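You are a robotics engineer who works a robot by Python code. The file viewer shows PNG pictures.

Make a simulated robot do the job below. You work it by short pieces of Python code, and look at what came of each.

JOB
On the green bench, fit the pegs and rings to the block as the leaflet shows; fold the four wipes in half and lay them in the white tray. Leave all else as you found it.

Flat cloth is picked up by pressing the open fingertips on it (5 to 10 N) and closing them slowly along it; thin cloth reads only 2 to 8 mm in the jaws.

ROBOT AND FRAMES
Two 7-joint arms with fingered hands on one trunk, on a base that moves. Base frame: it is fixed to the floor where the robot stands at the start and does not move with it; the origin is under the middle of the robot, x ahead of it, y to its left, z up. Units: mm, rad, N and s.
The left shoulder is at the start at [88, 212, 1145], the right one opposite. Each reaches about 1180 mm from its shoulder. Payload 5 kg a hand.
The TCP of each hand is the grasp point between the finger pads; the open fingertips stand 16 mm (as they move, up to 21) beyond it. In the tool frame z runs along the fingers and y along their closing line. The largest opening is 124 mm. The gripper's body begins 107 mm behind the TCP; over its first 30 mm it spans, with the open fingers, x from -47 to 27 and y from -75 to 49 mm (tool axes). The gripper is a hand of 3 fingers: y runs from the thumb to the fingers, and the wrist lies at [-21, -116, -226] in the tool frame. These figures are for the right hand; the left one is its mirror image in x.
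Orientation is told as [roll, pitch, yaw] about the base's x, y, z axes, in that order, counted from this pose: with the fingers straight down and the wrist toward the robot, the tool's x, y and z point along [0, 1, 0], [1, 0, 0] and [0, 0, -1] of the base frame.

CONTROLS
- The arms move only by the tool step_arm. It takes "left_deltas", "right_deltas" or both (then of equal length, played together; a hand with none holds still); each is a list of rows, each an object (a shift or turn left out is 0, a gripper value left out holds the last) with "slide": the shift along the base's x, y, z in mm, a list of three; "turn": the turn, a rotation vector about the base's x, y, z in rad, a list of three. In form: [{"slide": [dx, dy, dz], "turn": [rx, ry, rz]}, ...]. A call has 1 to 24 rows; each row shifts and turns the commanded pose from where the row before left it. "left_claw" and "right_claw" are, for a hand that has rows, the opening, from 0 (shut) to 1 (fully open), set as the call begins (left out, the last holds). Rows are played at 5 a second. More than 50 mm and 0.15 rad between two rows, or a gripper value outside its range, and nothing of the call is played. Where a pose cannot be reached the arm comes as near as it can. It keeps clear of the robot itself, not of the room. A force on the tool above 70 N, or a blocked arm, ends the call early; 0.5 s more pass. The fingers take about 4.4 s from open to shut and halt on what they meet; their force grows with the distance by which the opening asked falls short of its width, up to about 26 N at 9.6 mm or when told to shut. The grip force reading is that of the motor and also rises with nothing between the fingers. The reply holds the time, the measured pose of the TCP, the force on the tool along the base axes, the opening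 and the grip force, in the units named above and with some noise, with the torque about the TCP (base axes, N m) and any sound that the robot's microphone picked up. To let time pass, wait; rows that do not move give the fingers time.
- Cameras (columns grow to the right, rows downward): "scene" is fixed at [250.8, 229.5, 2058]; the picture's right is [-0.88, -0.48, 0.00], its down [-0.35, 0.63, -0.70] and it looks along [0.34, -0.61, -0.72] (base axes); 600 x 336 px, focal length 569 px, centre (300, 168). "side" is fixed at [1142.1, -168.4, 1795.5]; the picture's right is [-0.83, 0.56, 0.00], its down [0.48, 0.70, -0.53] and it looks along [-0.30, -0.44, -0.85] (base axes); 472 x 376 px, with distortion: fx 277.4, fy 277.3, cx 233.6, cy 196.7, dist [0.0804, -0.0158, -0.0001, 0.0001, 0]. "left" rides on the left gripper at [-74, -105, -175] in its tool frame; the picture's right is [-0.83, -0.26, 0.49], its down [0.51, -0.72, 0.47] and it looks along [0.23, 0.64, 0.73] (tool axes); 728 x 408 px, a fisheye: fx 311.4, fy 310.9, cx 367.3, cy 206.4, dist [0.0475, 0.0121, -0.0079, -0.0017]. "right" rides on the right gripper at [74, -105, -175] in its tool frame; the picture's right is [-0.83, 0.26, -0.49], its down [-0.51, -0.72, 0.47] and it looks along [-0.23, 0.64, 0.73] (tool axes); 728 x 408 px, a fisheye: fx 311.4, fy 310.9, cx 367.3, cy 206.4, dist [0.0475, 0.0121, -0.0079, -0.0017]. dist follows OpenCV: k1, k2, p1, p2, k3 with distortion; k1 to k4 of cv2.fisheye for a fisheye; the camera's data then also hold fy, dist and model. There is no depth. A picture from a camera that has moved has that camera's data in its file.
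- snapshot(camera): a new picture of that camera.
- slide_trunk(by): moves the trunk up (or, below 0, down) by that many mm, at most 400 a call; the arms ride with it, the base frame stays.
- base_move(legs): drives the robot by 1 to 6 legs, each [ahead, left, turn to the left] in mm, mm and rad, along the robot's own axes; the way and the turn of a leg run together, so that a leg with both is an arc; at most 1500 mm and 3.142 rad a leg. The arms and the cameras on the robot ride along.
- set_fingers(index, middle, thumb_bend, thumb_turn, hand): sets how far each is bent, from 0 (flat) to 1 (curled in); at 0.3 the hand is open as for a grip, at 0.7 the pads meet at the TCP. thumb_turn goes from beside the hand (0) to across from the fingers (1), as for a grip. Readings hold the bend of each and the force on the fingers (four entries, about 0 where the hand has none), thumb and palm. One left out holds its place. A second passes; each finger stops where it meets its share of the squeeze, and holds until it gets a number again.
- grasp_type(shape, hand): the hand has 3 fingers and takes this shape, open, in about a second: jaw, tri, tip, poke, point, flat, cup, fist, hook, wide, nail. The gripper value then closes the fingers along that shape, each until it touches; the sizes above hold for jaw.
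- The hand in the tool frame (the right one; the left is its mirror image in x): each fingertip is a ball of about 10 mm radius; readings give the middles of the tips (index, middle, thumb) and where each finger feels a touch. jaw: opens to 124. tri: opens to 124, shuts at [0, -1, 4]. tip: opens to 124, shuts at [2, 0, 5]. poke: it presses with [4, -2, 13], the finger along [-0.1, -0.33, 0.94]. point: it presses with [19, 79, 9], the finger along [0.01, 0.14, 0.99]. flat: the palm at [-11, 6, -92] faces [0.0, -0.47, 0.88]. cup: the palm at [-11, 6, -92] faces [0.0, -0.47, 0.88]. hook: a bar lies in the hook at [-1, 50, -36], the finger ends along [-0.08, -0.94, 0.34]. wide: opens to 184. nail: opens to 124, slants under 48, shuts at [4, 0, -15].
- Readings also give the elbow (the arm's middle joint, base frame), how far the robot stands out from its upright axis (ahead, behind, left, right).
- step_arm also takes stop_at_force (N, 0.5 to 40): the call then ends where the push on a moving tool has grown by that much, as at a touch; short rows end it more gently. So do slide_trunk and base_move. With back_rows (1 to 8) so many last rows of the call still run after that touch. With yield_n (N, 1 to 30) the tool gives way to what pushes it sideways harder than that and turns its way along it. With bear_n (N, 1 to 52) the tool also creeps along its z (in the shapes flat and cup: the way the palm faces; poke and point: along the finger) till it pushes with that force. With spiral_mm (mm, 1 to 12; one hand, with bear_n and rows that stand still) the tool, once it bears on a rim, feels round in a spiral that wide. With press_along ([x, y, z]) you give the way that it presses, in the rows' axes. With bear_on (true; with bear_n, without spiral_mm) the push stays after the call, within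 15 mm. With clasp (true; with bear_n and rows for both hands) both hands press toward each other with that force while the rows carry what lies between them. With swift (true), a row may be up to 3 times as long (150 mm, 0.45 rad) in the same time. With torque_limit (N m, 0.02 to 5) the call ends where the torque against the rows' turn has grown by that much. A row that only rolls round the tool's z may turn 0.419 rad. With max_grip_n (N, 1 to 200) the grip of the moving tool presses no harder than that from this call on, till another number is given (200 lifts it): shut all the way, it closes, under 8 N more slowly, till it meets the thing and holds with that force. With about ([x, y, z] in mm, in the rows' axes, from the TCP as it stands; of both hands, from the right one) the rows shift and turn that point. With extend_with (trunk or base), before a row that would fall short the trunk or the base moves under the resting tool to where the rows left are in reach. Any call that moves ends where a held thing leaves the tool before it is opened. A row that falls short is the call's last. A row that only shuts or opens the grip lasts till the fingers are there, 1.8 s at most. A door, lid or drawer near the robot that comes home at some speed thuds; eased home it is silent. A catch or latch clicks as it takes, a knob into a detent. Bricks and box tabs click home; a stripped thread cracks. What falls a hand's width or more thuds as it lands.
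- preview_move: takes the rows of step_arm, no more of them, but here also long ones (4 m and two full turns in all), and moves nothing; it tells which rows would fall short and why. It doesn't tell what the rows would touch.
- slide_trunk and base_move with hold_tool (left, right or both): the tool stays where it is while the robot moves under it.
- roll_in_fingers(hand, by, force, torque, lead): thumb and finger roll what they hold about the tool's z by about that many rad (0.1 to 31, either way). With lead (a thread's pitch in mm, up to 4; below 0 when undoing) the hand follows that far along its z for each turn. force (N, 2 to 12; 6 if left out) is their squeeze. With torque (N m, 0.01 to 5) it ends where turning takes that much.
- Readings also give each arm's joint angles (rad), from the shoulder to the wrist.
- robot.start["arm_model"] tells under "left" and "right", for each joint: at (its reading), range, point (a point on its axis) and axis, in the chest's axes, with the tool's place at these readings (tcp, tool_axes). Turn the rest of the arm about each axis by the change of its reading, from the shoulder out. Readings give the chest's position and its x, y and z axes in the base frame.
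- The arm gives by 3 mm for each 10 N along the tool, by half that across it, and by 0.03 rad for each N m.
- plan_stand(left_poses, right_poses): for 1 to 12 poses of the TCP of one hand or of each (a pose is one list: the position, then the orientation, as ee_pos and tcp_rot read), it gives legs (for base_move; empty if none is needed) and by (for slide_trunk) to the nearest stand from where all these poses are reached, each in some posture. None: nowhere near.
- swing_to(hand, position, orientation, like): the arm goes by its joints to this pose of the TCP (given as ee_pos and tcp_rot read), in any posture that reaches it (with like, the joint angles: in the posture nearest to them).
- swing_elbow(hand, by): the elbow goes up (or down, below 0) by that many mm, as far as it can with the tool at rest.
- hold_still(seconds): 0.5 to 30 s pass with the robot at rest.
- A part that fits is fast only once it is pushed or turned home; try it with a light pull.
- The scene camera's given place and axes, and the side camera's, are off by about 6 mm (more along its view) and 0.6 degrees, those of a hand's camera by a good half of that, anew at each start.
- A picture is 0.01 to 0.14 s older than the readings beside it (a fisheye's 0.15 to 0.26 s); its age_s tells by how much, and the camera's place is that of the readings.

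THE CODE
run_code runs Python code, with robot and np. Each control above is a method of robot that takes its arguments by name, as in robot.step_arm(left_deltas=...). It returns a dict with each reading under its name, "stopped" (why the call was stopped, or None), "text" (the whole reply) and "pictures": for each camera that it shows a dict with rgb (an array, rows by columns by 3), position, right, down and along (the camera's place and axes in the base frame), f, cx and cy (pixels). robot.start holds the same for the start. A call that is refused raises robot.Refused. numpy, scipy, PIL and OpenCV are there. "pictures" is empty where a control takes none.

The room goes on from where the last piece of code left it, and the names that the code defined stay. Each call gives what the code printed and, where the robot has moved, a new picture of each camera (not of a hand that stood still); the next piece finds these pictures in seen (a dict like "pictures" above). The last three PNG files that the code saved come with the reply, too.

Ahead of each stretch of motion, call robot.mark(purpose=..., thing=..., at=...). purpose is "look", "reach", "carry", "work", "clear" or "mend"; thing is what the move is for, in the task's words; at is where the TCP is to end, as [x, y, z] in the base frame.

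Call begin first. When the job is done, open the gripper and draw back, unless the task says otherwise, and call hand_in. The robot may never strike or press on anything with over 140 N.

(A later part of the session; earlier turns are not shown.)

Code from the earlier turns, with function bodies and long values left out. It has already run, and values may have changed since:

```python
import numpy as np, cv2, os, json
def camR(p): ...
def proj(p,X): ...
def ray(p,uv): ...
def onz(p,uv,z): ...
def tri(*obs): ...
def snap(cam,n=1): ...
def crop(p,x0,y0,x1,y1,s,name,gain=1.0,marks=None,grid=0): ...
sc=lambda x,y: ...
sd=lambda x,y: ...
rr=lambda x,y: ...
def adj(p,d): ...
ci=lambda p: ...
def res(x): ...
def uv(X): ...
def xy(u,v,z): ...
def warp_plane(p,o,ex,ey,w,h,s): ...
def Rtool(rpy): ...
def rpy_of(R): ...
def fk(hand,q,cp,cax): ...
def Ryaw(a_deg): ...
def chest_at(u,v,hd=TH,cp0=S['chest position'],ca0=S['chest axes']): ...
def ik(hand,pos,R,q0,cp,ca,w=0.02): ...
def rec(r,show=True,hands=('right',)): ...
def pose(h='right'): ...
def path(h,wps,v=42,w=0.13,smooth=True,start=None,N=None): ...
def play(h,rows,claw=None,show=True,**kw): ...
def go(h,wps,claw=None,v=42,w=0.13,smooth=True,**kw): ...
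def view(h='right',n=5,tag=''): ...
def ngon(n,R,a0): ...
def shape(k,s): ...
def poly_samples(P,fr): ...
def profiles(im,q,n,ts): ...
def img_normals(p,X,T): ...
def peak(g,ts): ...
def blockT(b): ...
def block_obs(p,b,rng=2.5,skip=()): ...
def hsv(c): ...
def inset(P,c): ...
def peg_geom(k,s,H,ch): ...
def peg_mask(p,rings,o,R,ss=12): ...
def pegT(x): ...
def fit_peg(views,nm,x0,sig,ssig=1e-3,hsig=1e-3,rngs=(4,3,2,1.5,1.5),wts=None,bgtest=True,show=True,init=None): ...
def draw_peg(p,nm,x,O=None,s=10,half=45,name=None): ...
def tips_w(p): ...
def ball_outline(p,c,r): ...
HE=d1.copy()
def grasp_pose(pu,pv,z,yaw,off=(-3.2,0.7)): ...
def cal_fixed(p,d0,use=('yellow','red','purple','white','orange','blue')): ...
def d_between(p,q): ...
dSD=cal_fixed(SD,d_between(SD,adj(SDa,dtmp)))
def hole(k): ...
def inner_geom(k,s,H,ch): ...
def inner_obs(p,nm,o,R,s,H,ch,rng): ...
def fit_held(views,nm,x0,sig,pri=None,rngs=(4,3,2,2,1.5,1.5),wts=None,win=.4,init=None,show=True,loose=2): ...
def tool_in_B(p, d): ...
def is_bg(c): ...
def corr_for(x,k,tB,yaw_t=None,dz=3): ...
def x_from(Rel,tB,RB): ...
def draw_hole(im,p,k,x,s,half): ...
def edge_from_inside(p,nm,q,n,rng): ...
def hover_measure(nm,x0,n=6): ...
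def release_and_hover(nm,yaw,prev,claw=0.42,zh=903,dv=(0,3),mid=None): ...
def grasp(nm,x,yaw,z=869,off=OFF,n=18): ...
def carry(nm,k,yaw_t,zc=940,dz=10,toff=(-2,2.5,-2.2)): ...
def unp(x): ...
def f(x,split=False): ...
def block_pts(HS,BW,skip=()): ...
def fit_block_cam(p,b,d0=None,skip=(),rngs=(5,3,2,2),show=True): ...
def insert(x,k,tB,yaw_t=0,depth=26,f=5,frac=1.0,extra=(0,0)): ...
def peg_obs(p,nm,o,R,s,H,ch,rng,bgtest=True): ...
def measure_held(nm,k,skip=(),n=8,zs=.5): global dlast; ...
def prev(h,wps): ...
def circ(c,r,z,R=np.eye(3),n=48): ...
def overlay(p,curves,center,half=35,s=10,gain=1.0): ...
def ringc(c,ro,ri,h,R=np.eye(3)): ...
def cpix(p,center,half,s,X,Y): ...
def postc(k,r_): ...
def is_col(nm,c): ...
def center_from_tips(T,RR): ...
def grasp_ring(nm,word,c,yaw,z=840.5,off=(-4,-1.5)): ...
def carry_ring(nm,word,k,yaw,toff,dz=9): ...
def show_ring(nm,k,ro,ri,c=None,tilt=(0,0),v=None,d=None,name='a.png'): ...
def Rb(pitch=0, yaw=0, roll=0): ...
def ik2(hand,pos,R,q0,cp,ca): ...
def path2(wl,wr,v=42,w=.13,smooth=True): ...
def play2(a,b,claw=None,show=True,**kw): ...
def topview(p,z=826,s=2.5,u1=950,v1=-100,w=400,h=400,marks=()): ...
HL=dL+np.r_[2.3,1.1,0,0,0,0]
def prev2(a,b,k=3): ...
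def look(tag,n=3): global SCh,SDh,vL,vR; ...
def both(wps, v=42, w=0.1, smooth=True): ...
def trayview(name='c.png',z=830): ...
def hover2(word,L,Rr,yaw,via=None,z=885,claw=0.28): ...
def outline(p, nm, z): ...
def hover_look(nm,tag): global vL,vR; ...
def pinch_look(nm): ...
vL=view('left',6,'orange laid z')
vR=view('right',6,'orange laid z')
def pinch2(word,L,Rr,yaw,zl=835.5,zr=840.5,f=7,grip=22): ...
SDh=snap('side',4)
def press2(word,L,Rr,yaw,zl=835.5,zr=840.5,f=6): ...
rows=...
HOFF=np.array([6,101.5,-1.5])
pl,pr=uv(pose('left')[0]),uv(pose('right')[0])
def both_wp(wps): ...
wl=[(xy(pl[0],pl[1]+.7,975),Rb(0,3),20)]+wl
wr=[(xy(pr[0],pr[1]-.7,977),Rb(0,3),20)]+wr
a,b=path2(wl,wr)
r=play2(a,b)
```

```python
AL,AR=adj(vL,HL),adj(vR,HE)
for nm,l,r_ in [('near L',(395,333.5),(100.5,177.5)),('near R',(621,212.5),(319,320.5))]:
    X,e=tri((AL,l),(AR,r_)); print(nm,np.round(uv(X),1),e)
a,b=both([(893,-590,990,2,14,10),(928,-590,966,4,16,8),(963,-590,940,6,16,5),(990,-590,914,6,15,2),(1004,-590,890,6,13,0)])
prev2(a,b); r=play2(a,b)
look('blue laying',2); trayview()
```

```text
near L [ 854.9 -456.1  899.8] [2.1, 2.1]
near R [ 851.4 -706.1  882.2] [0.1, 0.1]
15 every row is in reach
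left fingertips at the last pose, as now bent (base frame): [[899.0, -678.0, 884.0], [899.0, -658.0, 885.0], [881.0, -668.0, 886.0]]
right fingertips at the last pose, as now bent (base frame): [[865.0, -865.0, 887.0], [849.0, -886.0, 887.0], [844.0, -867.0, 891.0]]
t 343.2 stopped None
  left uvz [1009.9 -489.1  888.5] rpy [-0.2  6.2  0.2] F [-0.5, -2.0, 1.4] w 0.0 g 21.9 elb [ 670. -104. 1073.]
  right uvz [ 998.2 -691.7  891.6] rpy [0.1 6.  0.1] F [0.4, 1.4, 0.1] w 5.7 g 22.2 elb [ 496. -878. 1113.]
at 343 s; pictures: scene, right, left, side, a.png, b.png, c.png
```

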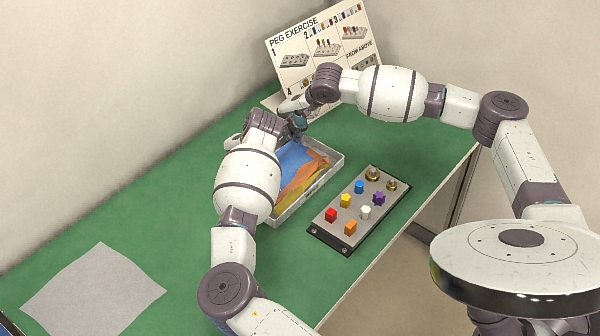

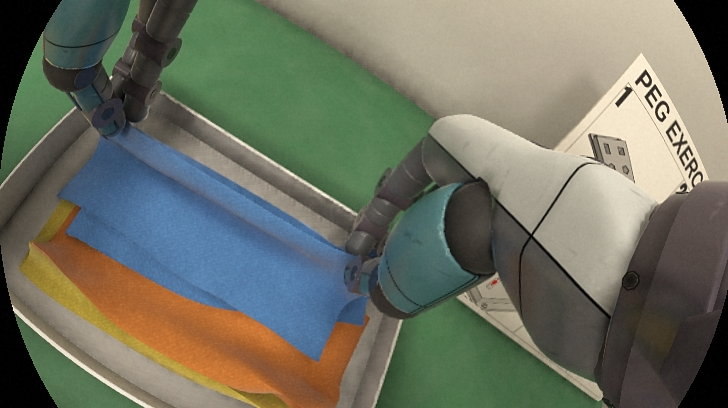

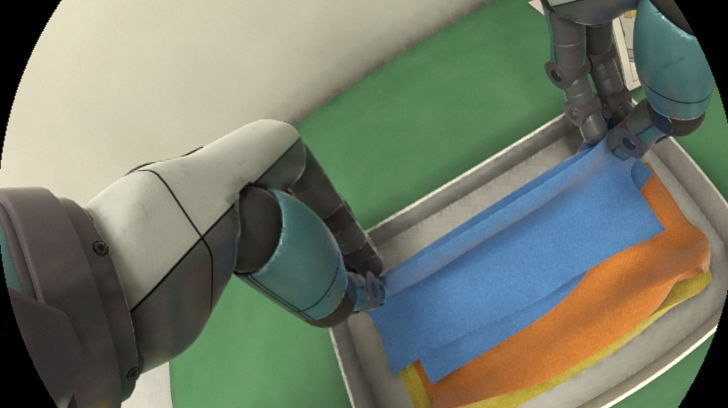

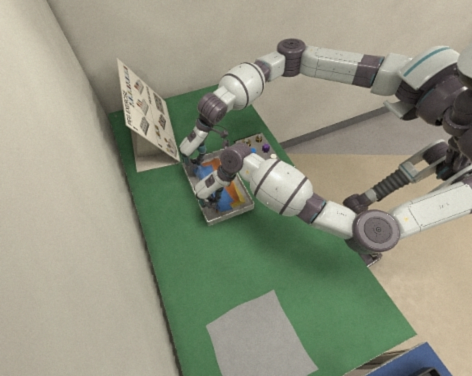

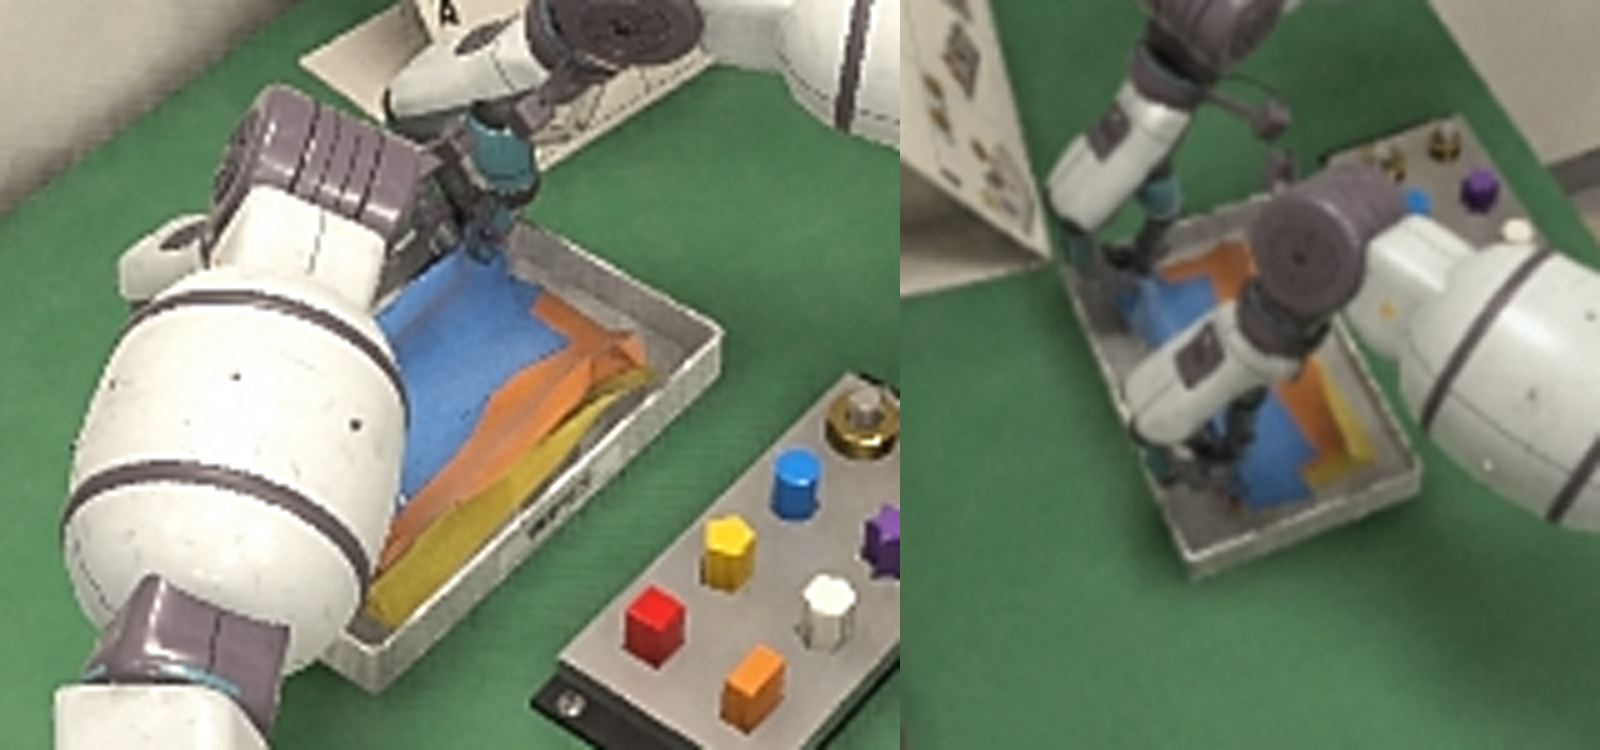

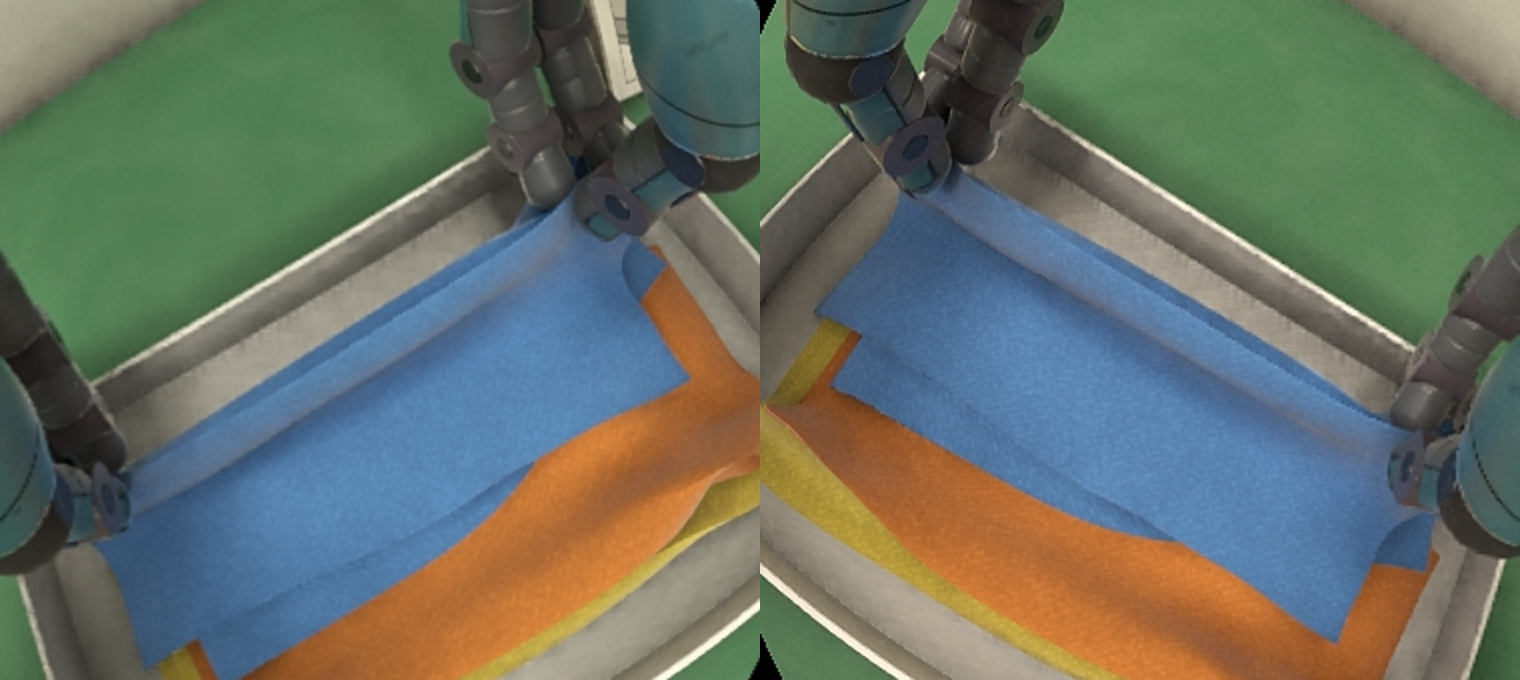

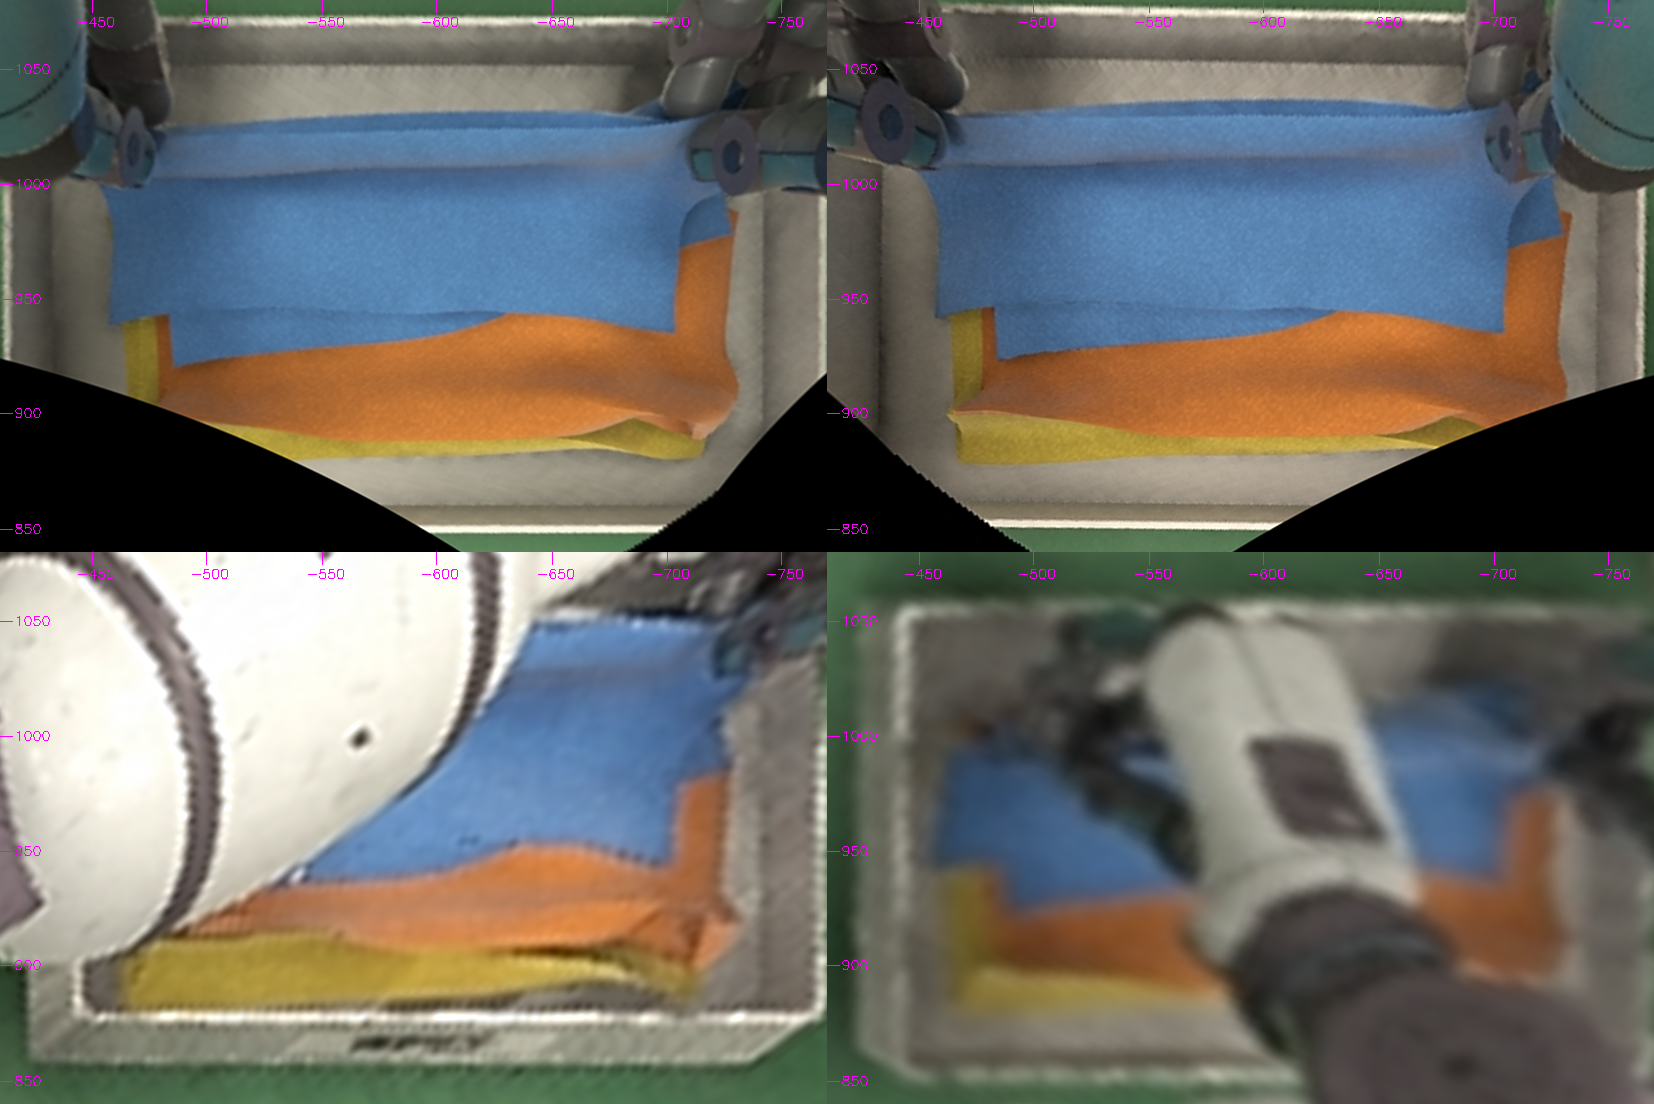

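```python
S=adj(SDh,dSD)
print([np.round(uv(onz(S,p,z)[0]),0) for p,z in (((264.5,192.4),826),((234.5,141.5),826))])
robot.mark(purpose='mend',thing='blue wipe',at=list(xy(1000,-691,885)))
a,b=both([(985,-590,925,4,18,2),(950,-590,975,2,24,6),(895,-590,1000,0,24,8),(840,-590,998,0,20,8),(830,-590,962,0,14,8)])
prev2(a,b); r=play2(a,b)
look('blue before rim',2)
```

```text
[array([ 787., -474.,  826.]), array([ 785., -789.,  826.])]
15 every row is in reach
left fingertips at the last pose, as now bent (base frame): [[728.0, -644.0, 960.0], [729.0, -624.0, 961.0], [711.0, -634.0, 960.0]]
right fingertips at the last pose, as now bent (base frame): [[694.0, -832.0, 956.0], [679.0, -852.0, 956.0], [673.0, -834.0, 959.0]]
t 346.6 stopped None
  left uvz [ 835.9 -489.9  964. ] rpy [-0.2  0.1  0.1] F [-0.6, -2.1, 1.3] w 0.0 g 21.7 elb [ 671.  -39. 1089.]
  right uvz [ 823.5 -692.1  959.3] rpy [-0.3  0.  -0.1] F [0.2, 1.8, 0.2] w 5.7 g 22.0 elb [ 344. -961. 1142.]
at 351 s; pictures: scene, right, left, side, a.png, b.png
```

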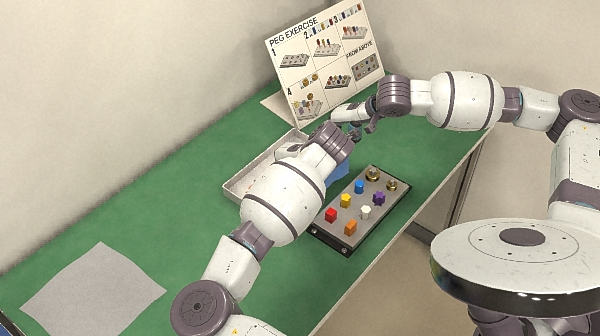

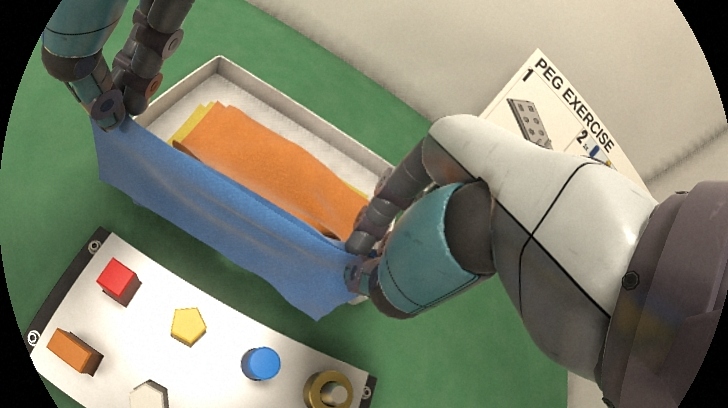

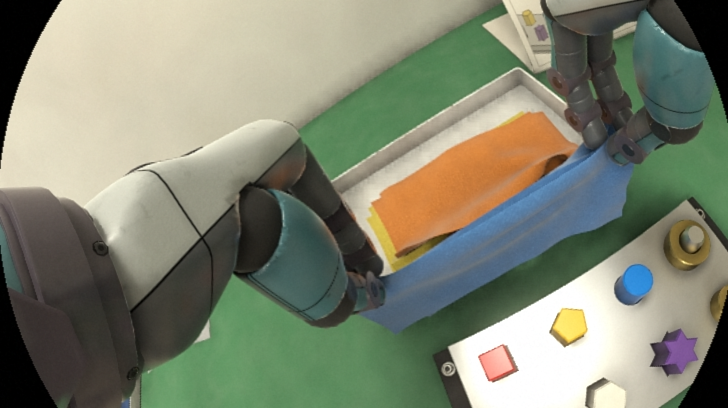

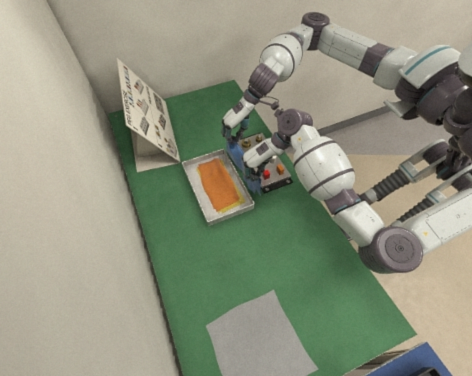

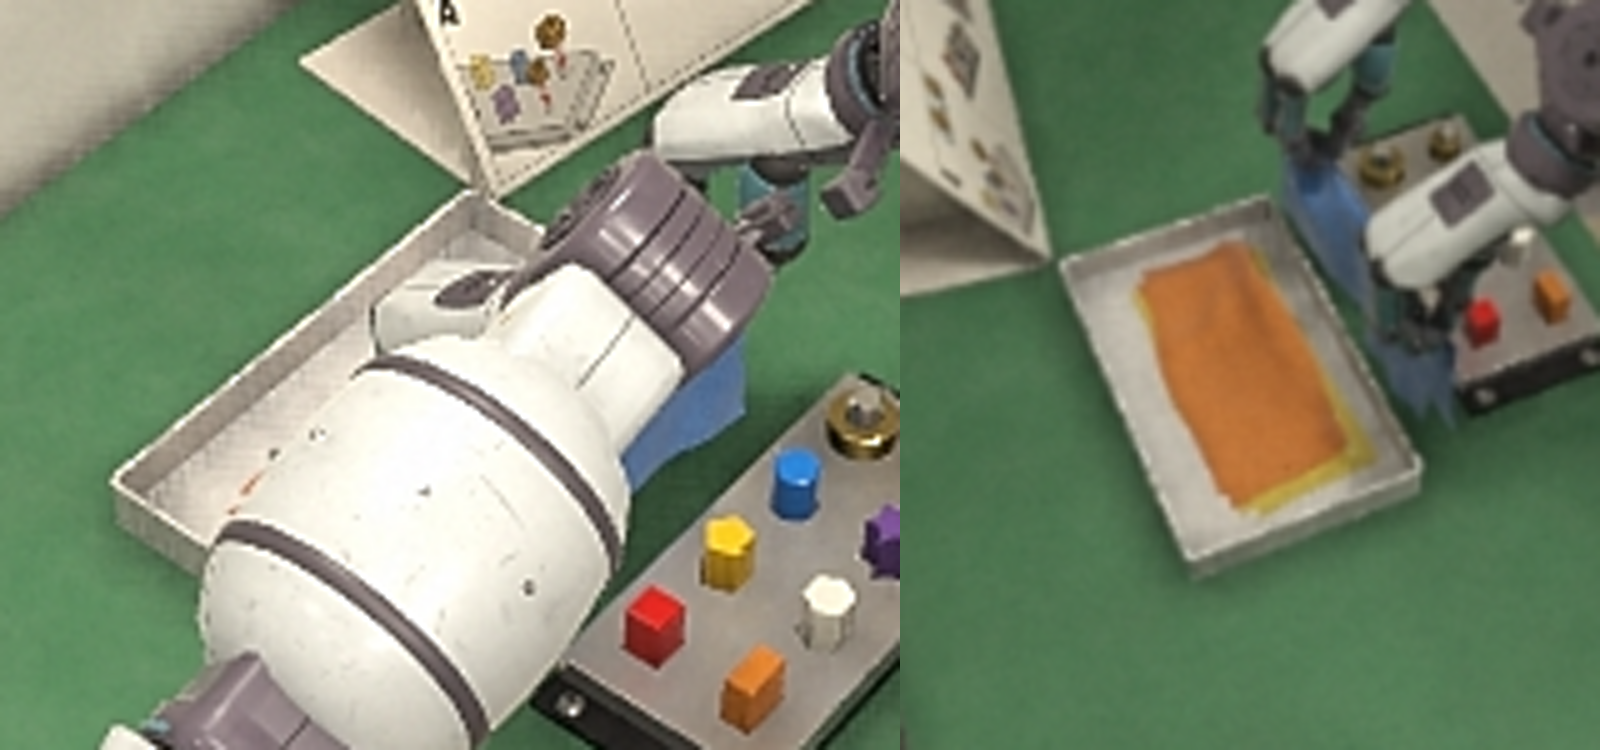

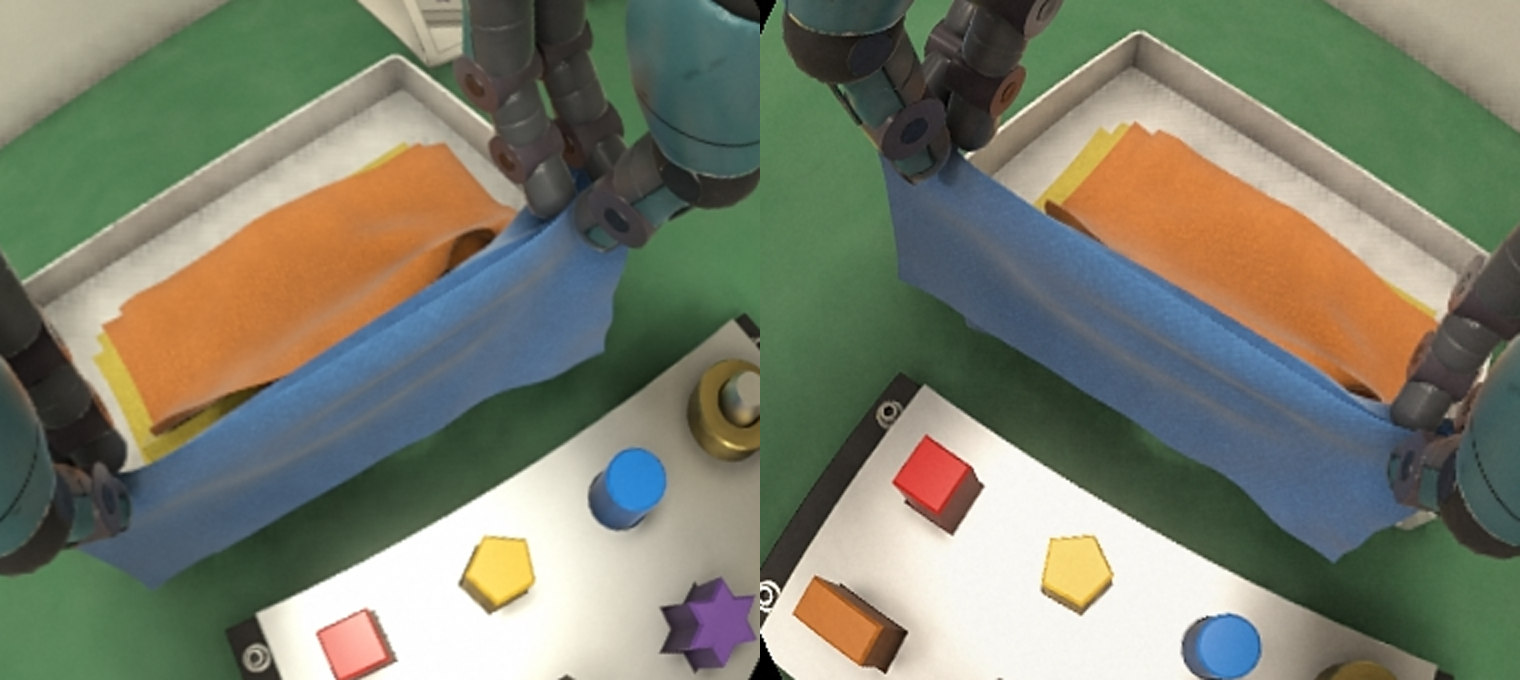

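```python
robot.mark(purpose='carry',thing='blue wipe',at=list(xy(1006,-691,858)))
a,b=both([(868,-590,946,3,12,6),(910,-590,934,5,13,4),(950,-590,920,6,13,2),(985,-590,901,6,12,0)])
prev2(a,b); r=play2(a,b)
look('blue laying2',2); trayview()
```

```text
16 every row is in reach
left fingertips at the last pose, as now bent (base frame): [[880.0, -673.0, 896.0], [882.0, -653.0, 897.0], [863.0, -662.0, 897.0]]
right fingertips at the last pose, as now bent (base frame): [[846.0, -861.0, 898.0], [831.0, -881.0, 898.0], [826.0, -863.0, 902.0]]
t 356.2 stopped None
  left uvz [ 991.5 -487.6  900.4] rpy [ 0.1  5.6 -0.1] F [-0.4, -2.1, 1.5] w 0.0 g 22.7 elb [ 671.  -90. 1077.]
  right uvz [ 978.9 -691.   902.1] rpy [ 0.   6.2 -0. ] F [0.5, 1.9, 0.1] w 5.7 g 22.4 elb [ 483. -888. 1120.]
at 357 s; pictures: scene, right, left, side, a.png, b.png, c.png
```

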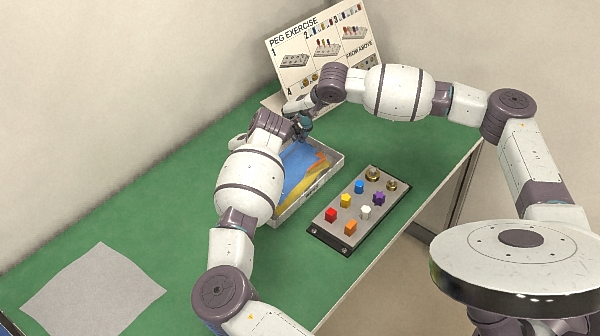

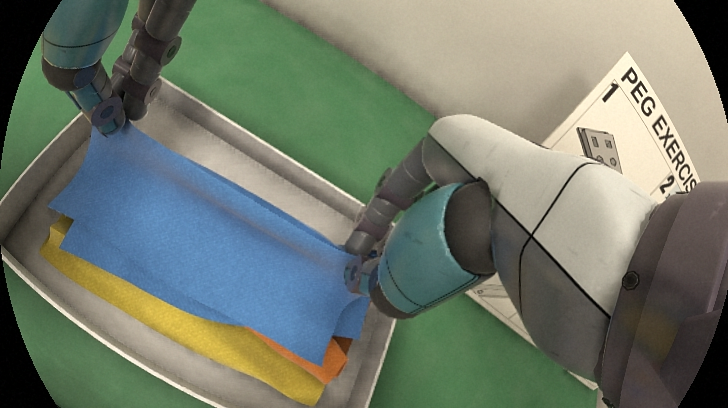

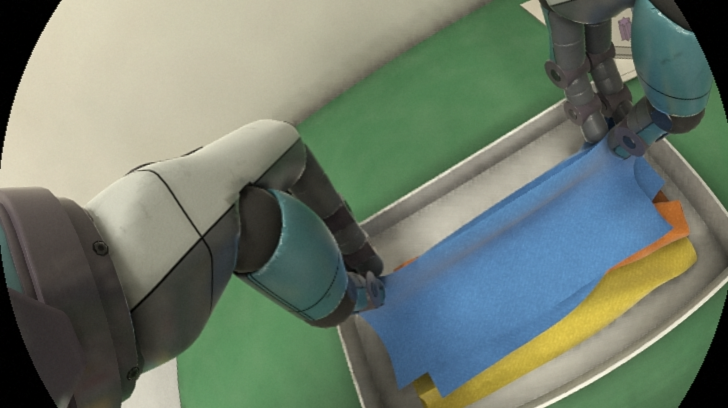

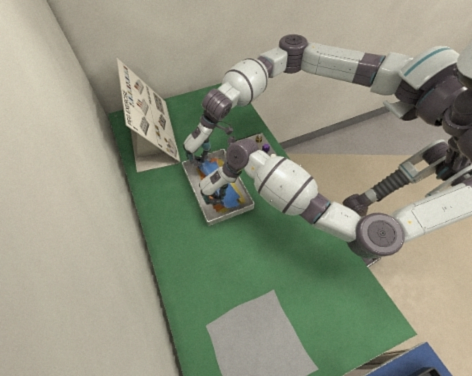

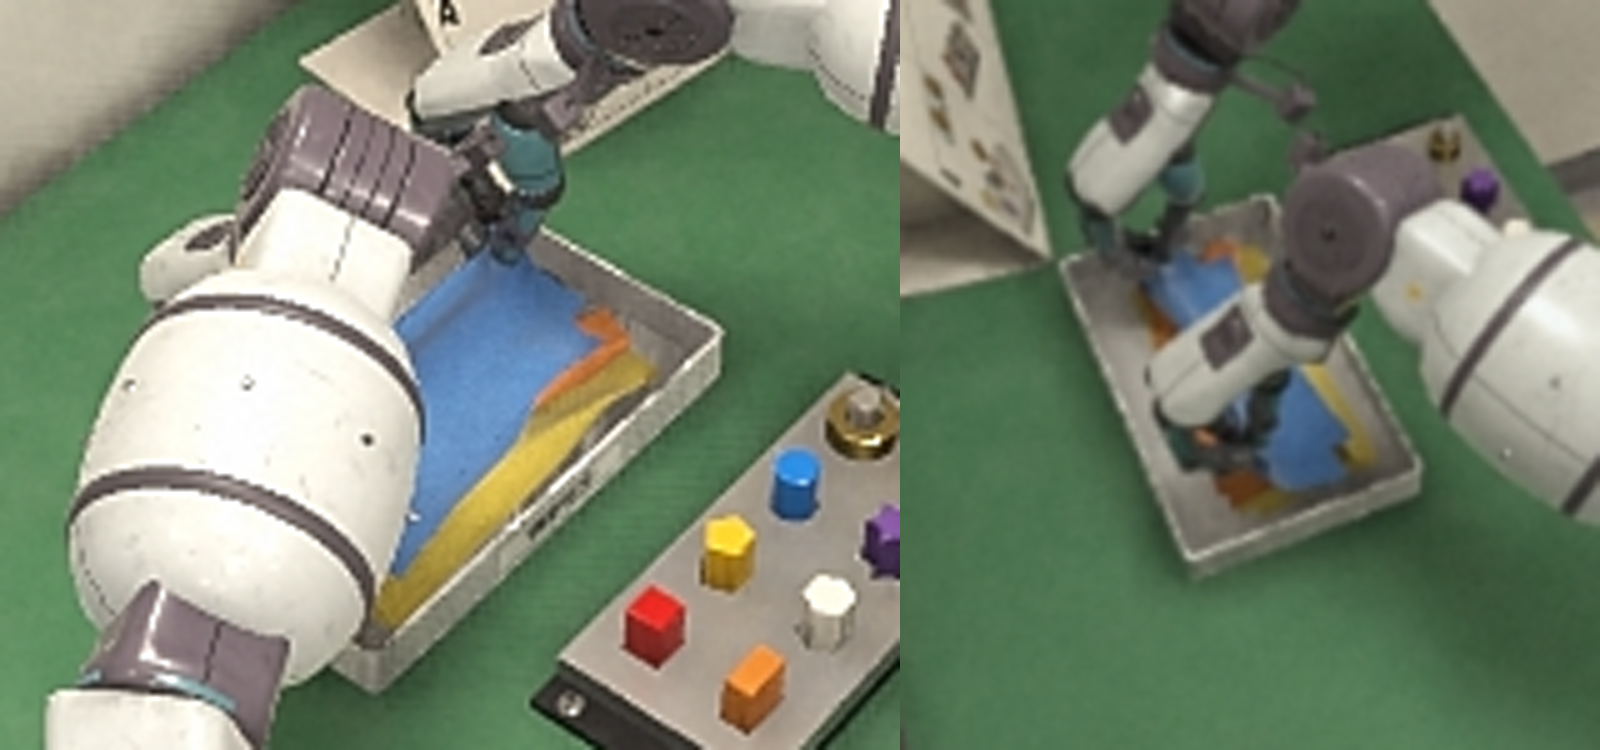

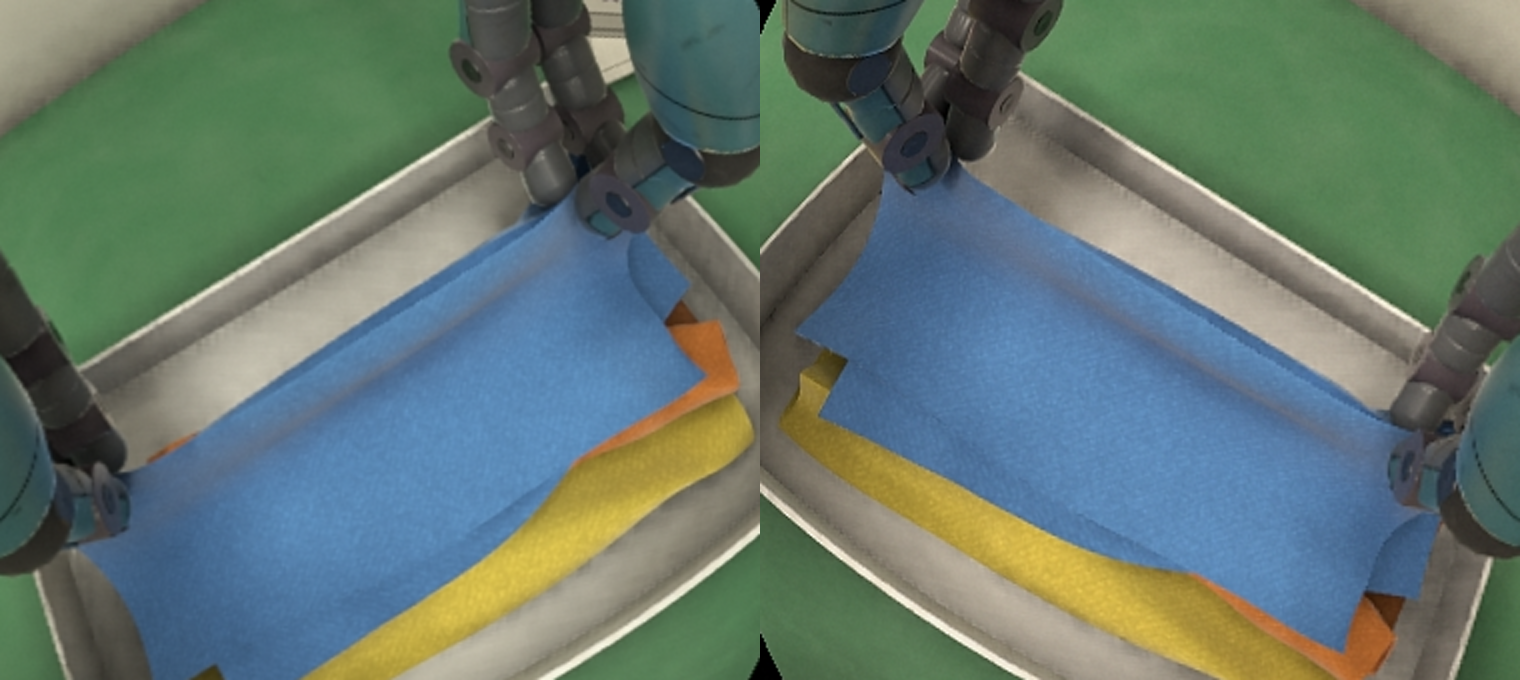

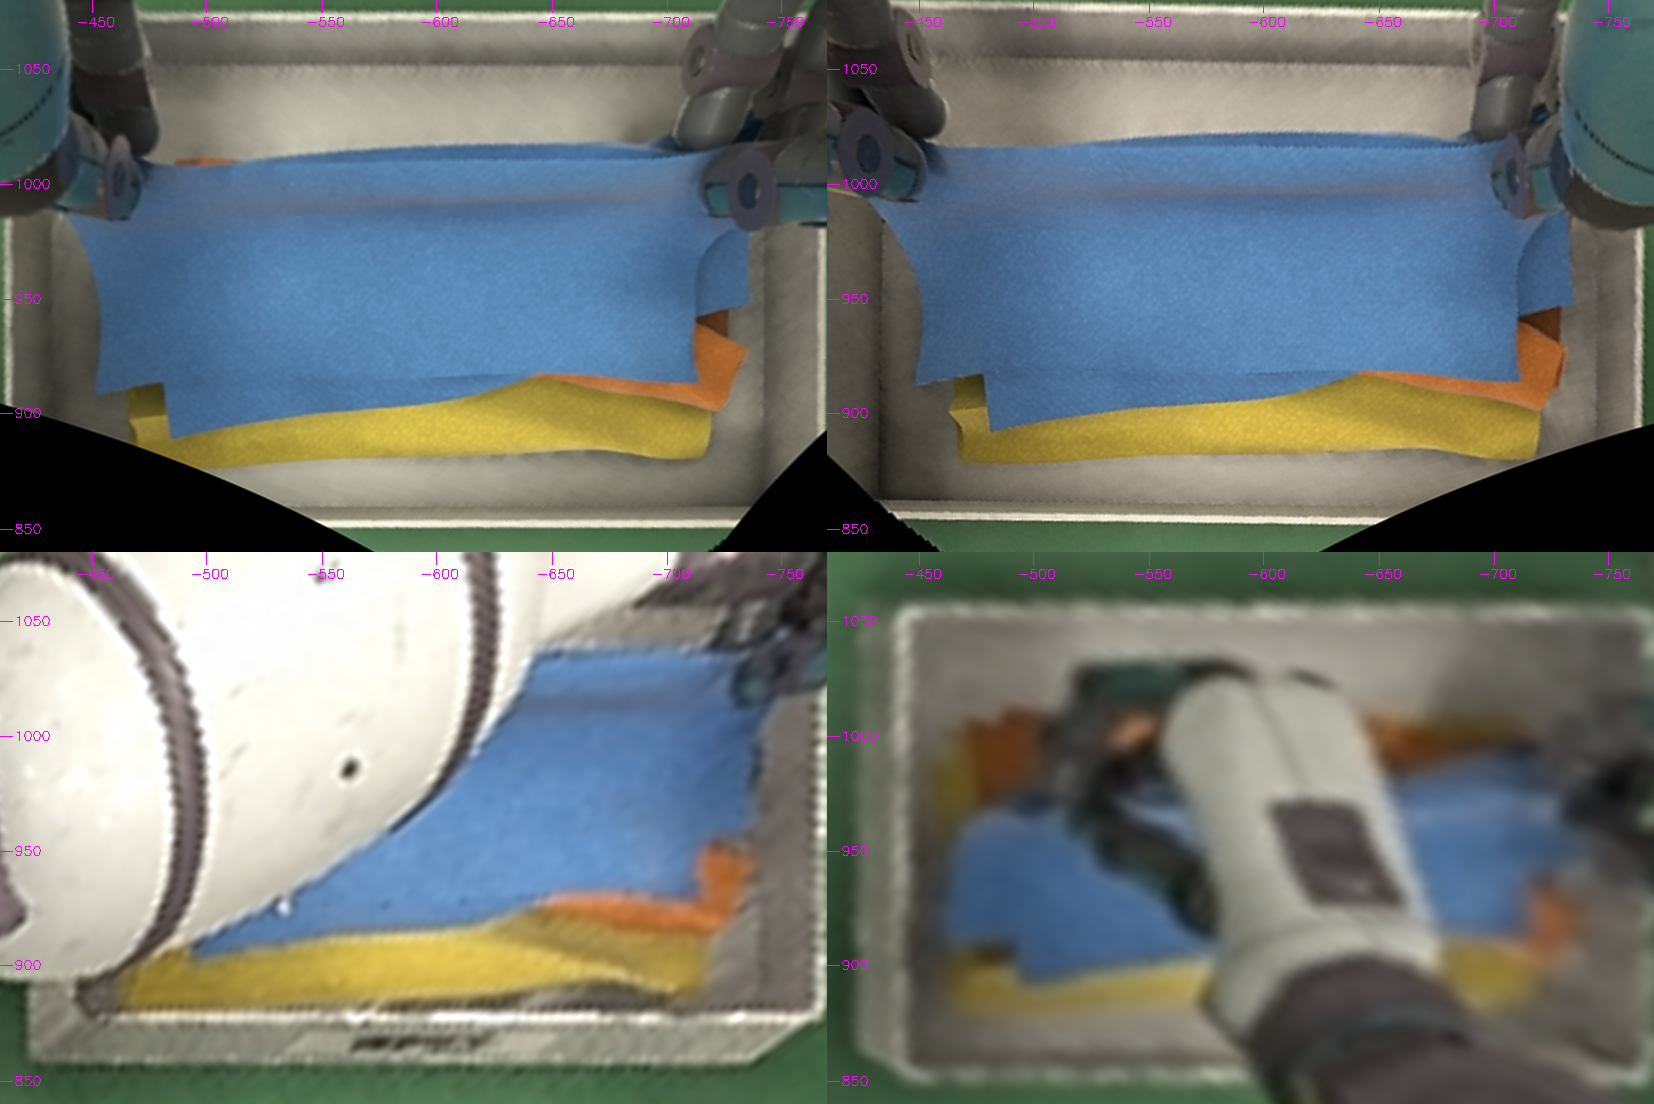

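```python
robot.mark(purpose='mend',thing='blue wipe',at=list(xy(860,-691,1003)))
a,b=both([(968,-590,930,4,14,2),(935,-590,965,2,18,4),(895,-590,995,0,20,6),(860,-590,1005,0,18,6)])
r=play2(a,b)
look('blue lifted out',3); trayview()
```

```text
t 359.8 stopped None
  left uvz [ 865.9 -488.3 1005.7] rpy [-0.1  0.4 -0.1] F [-0.5, -3.4, 1.1] w 0.0 g 22.0 elb [ 675.  -46. 1114.]
  right uvz [ 854.5 -692.1 1004.9] rpy [ 0.  -0.2 -0. ] F [0.3, 2.7, 0.2] w 5.7 g 22.0 elb [ 372. -950. 1148.]
at 361 s; pictures: scene, right, left, side, a.png, b.png, c.png
```

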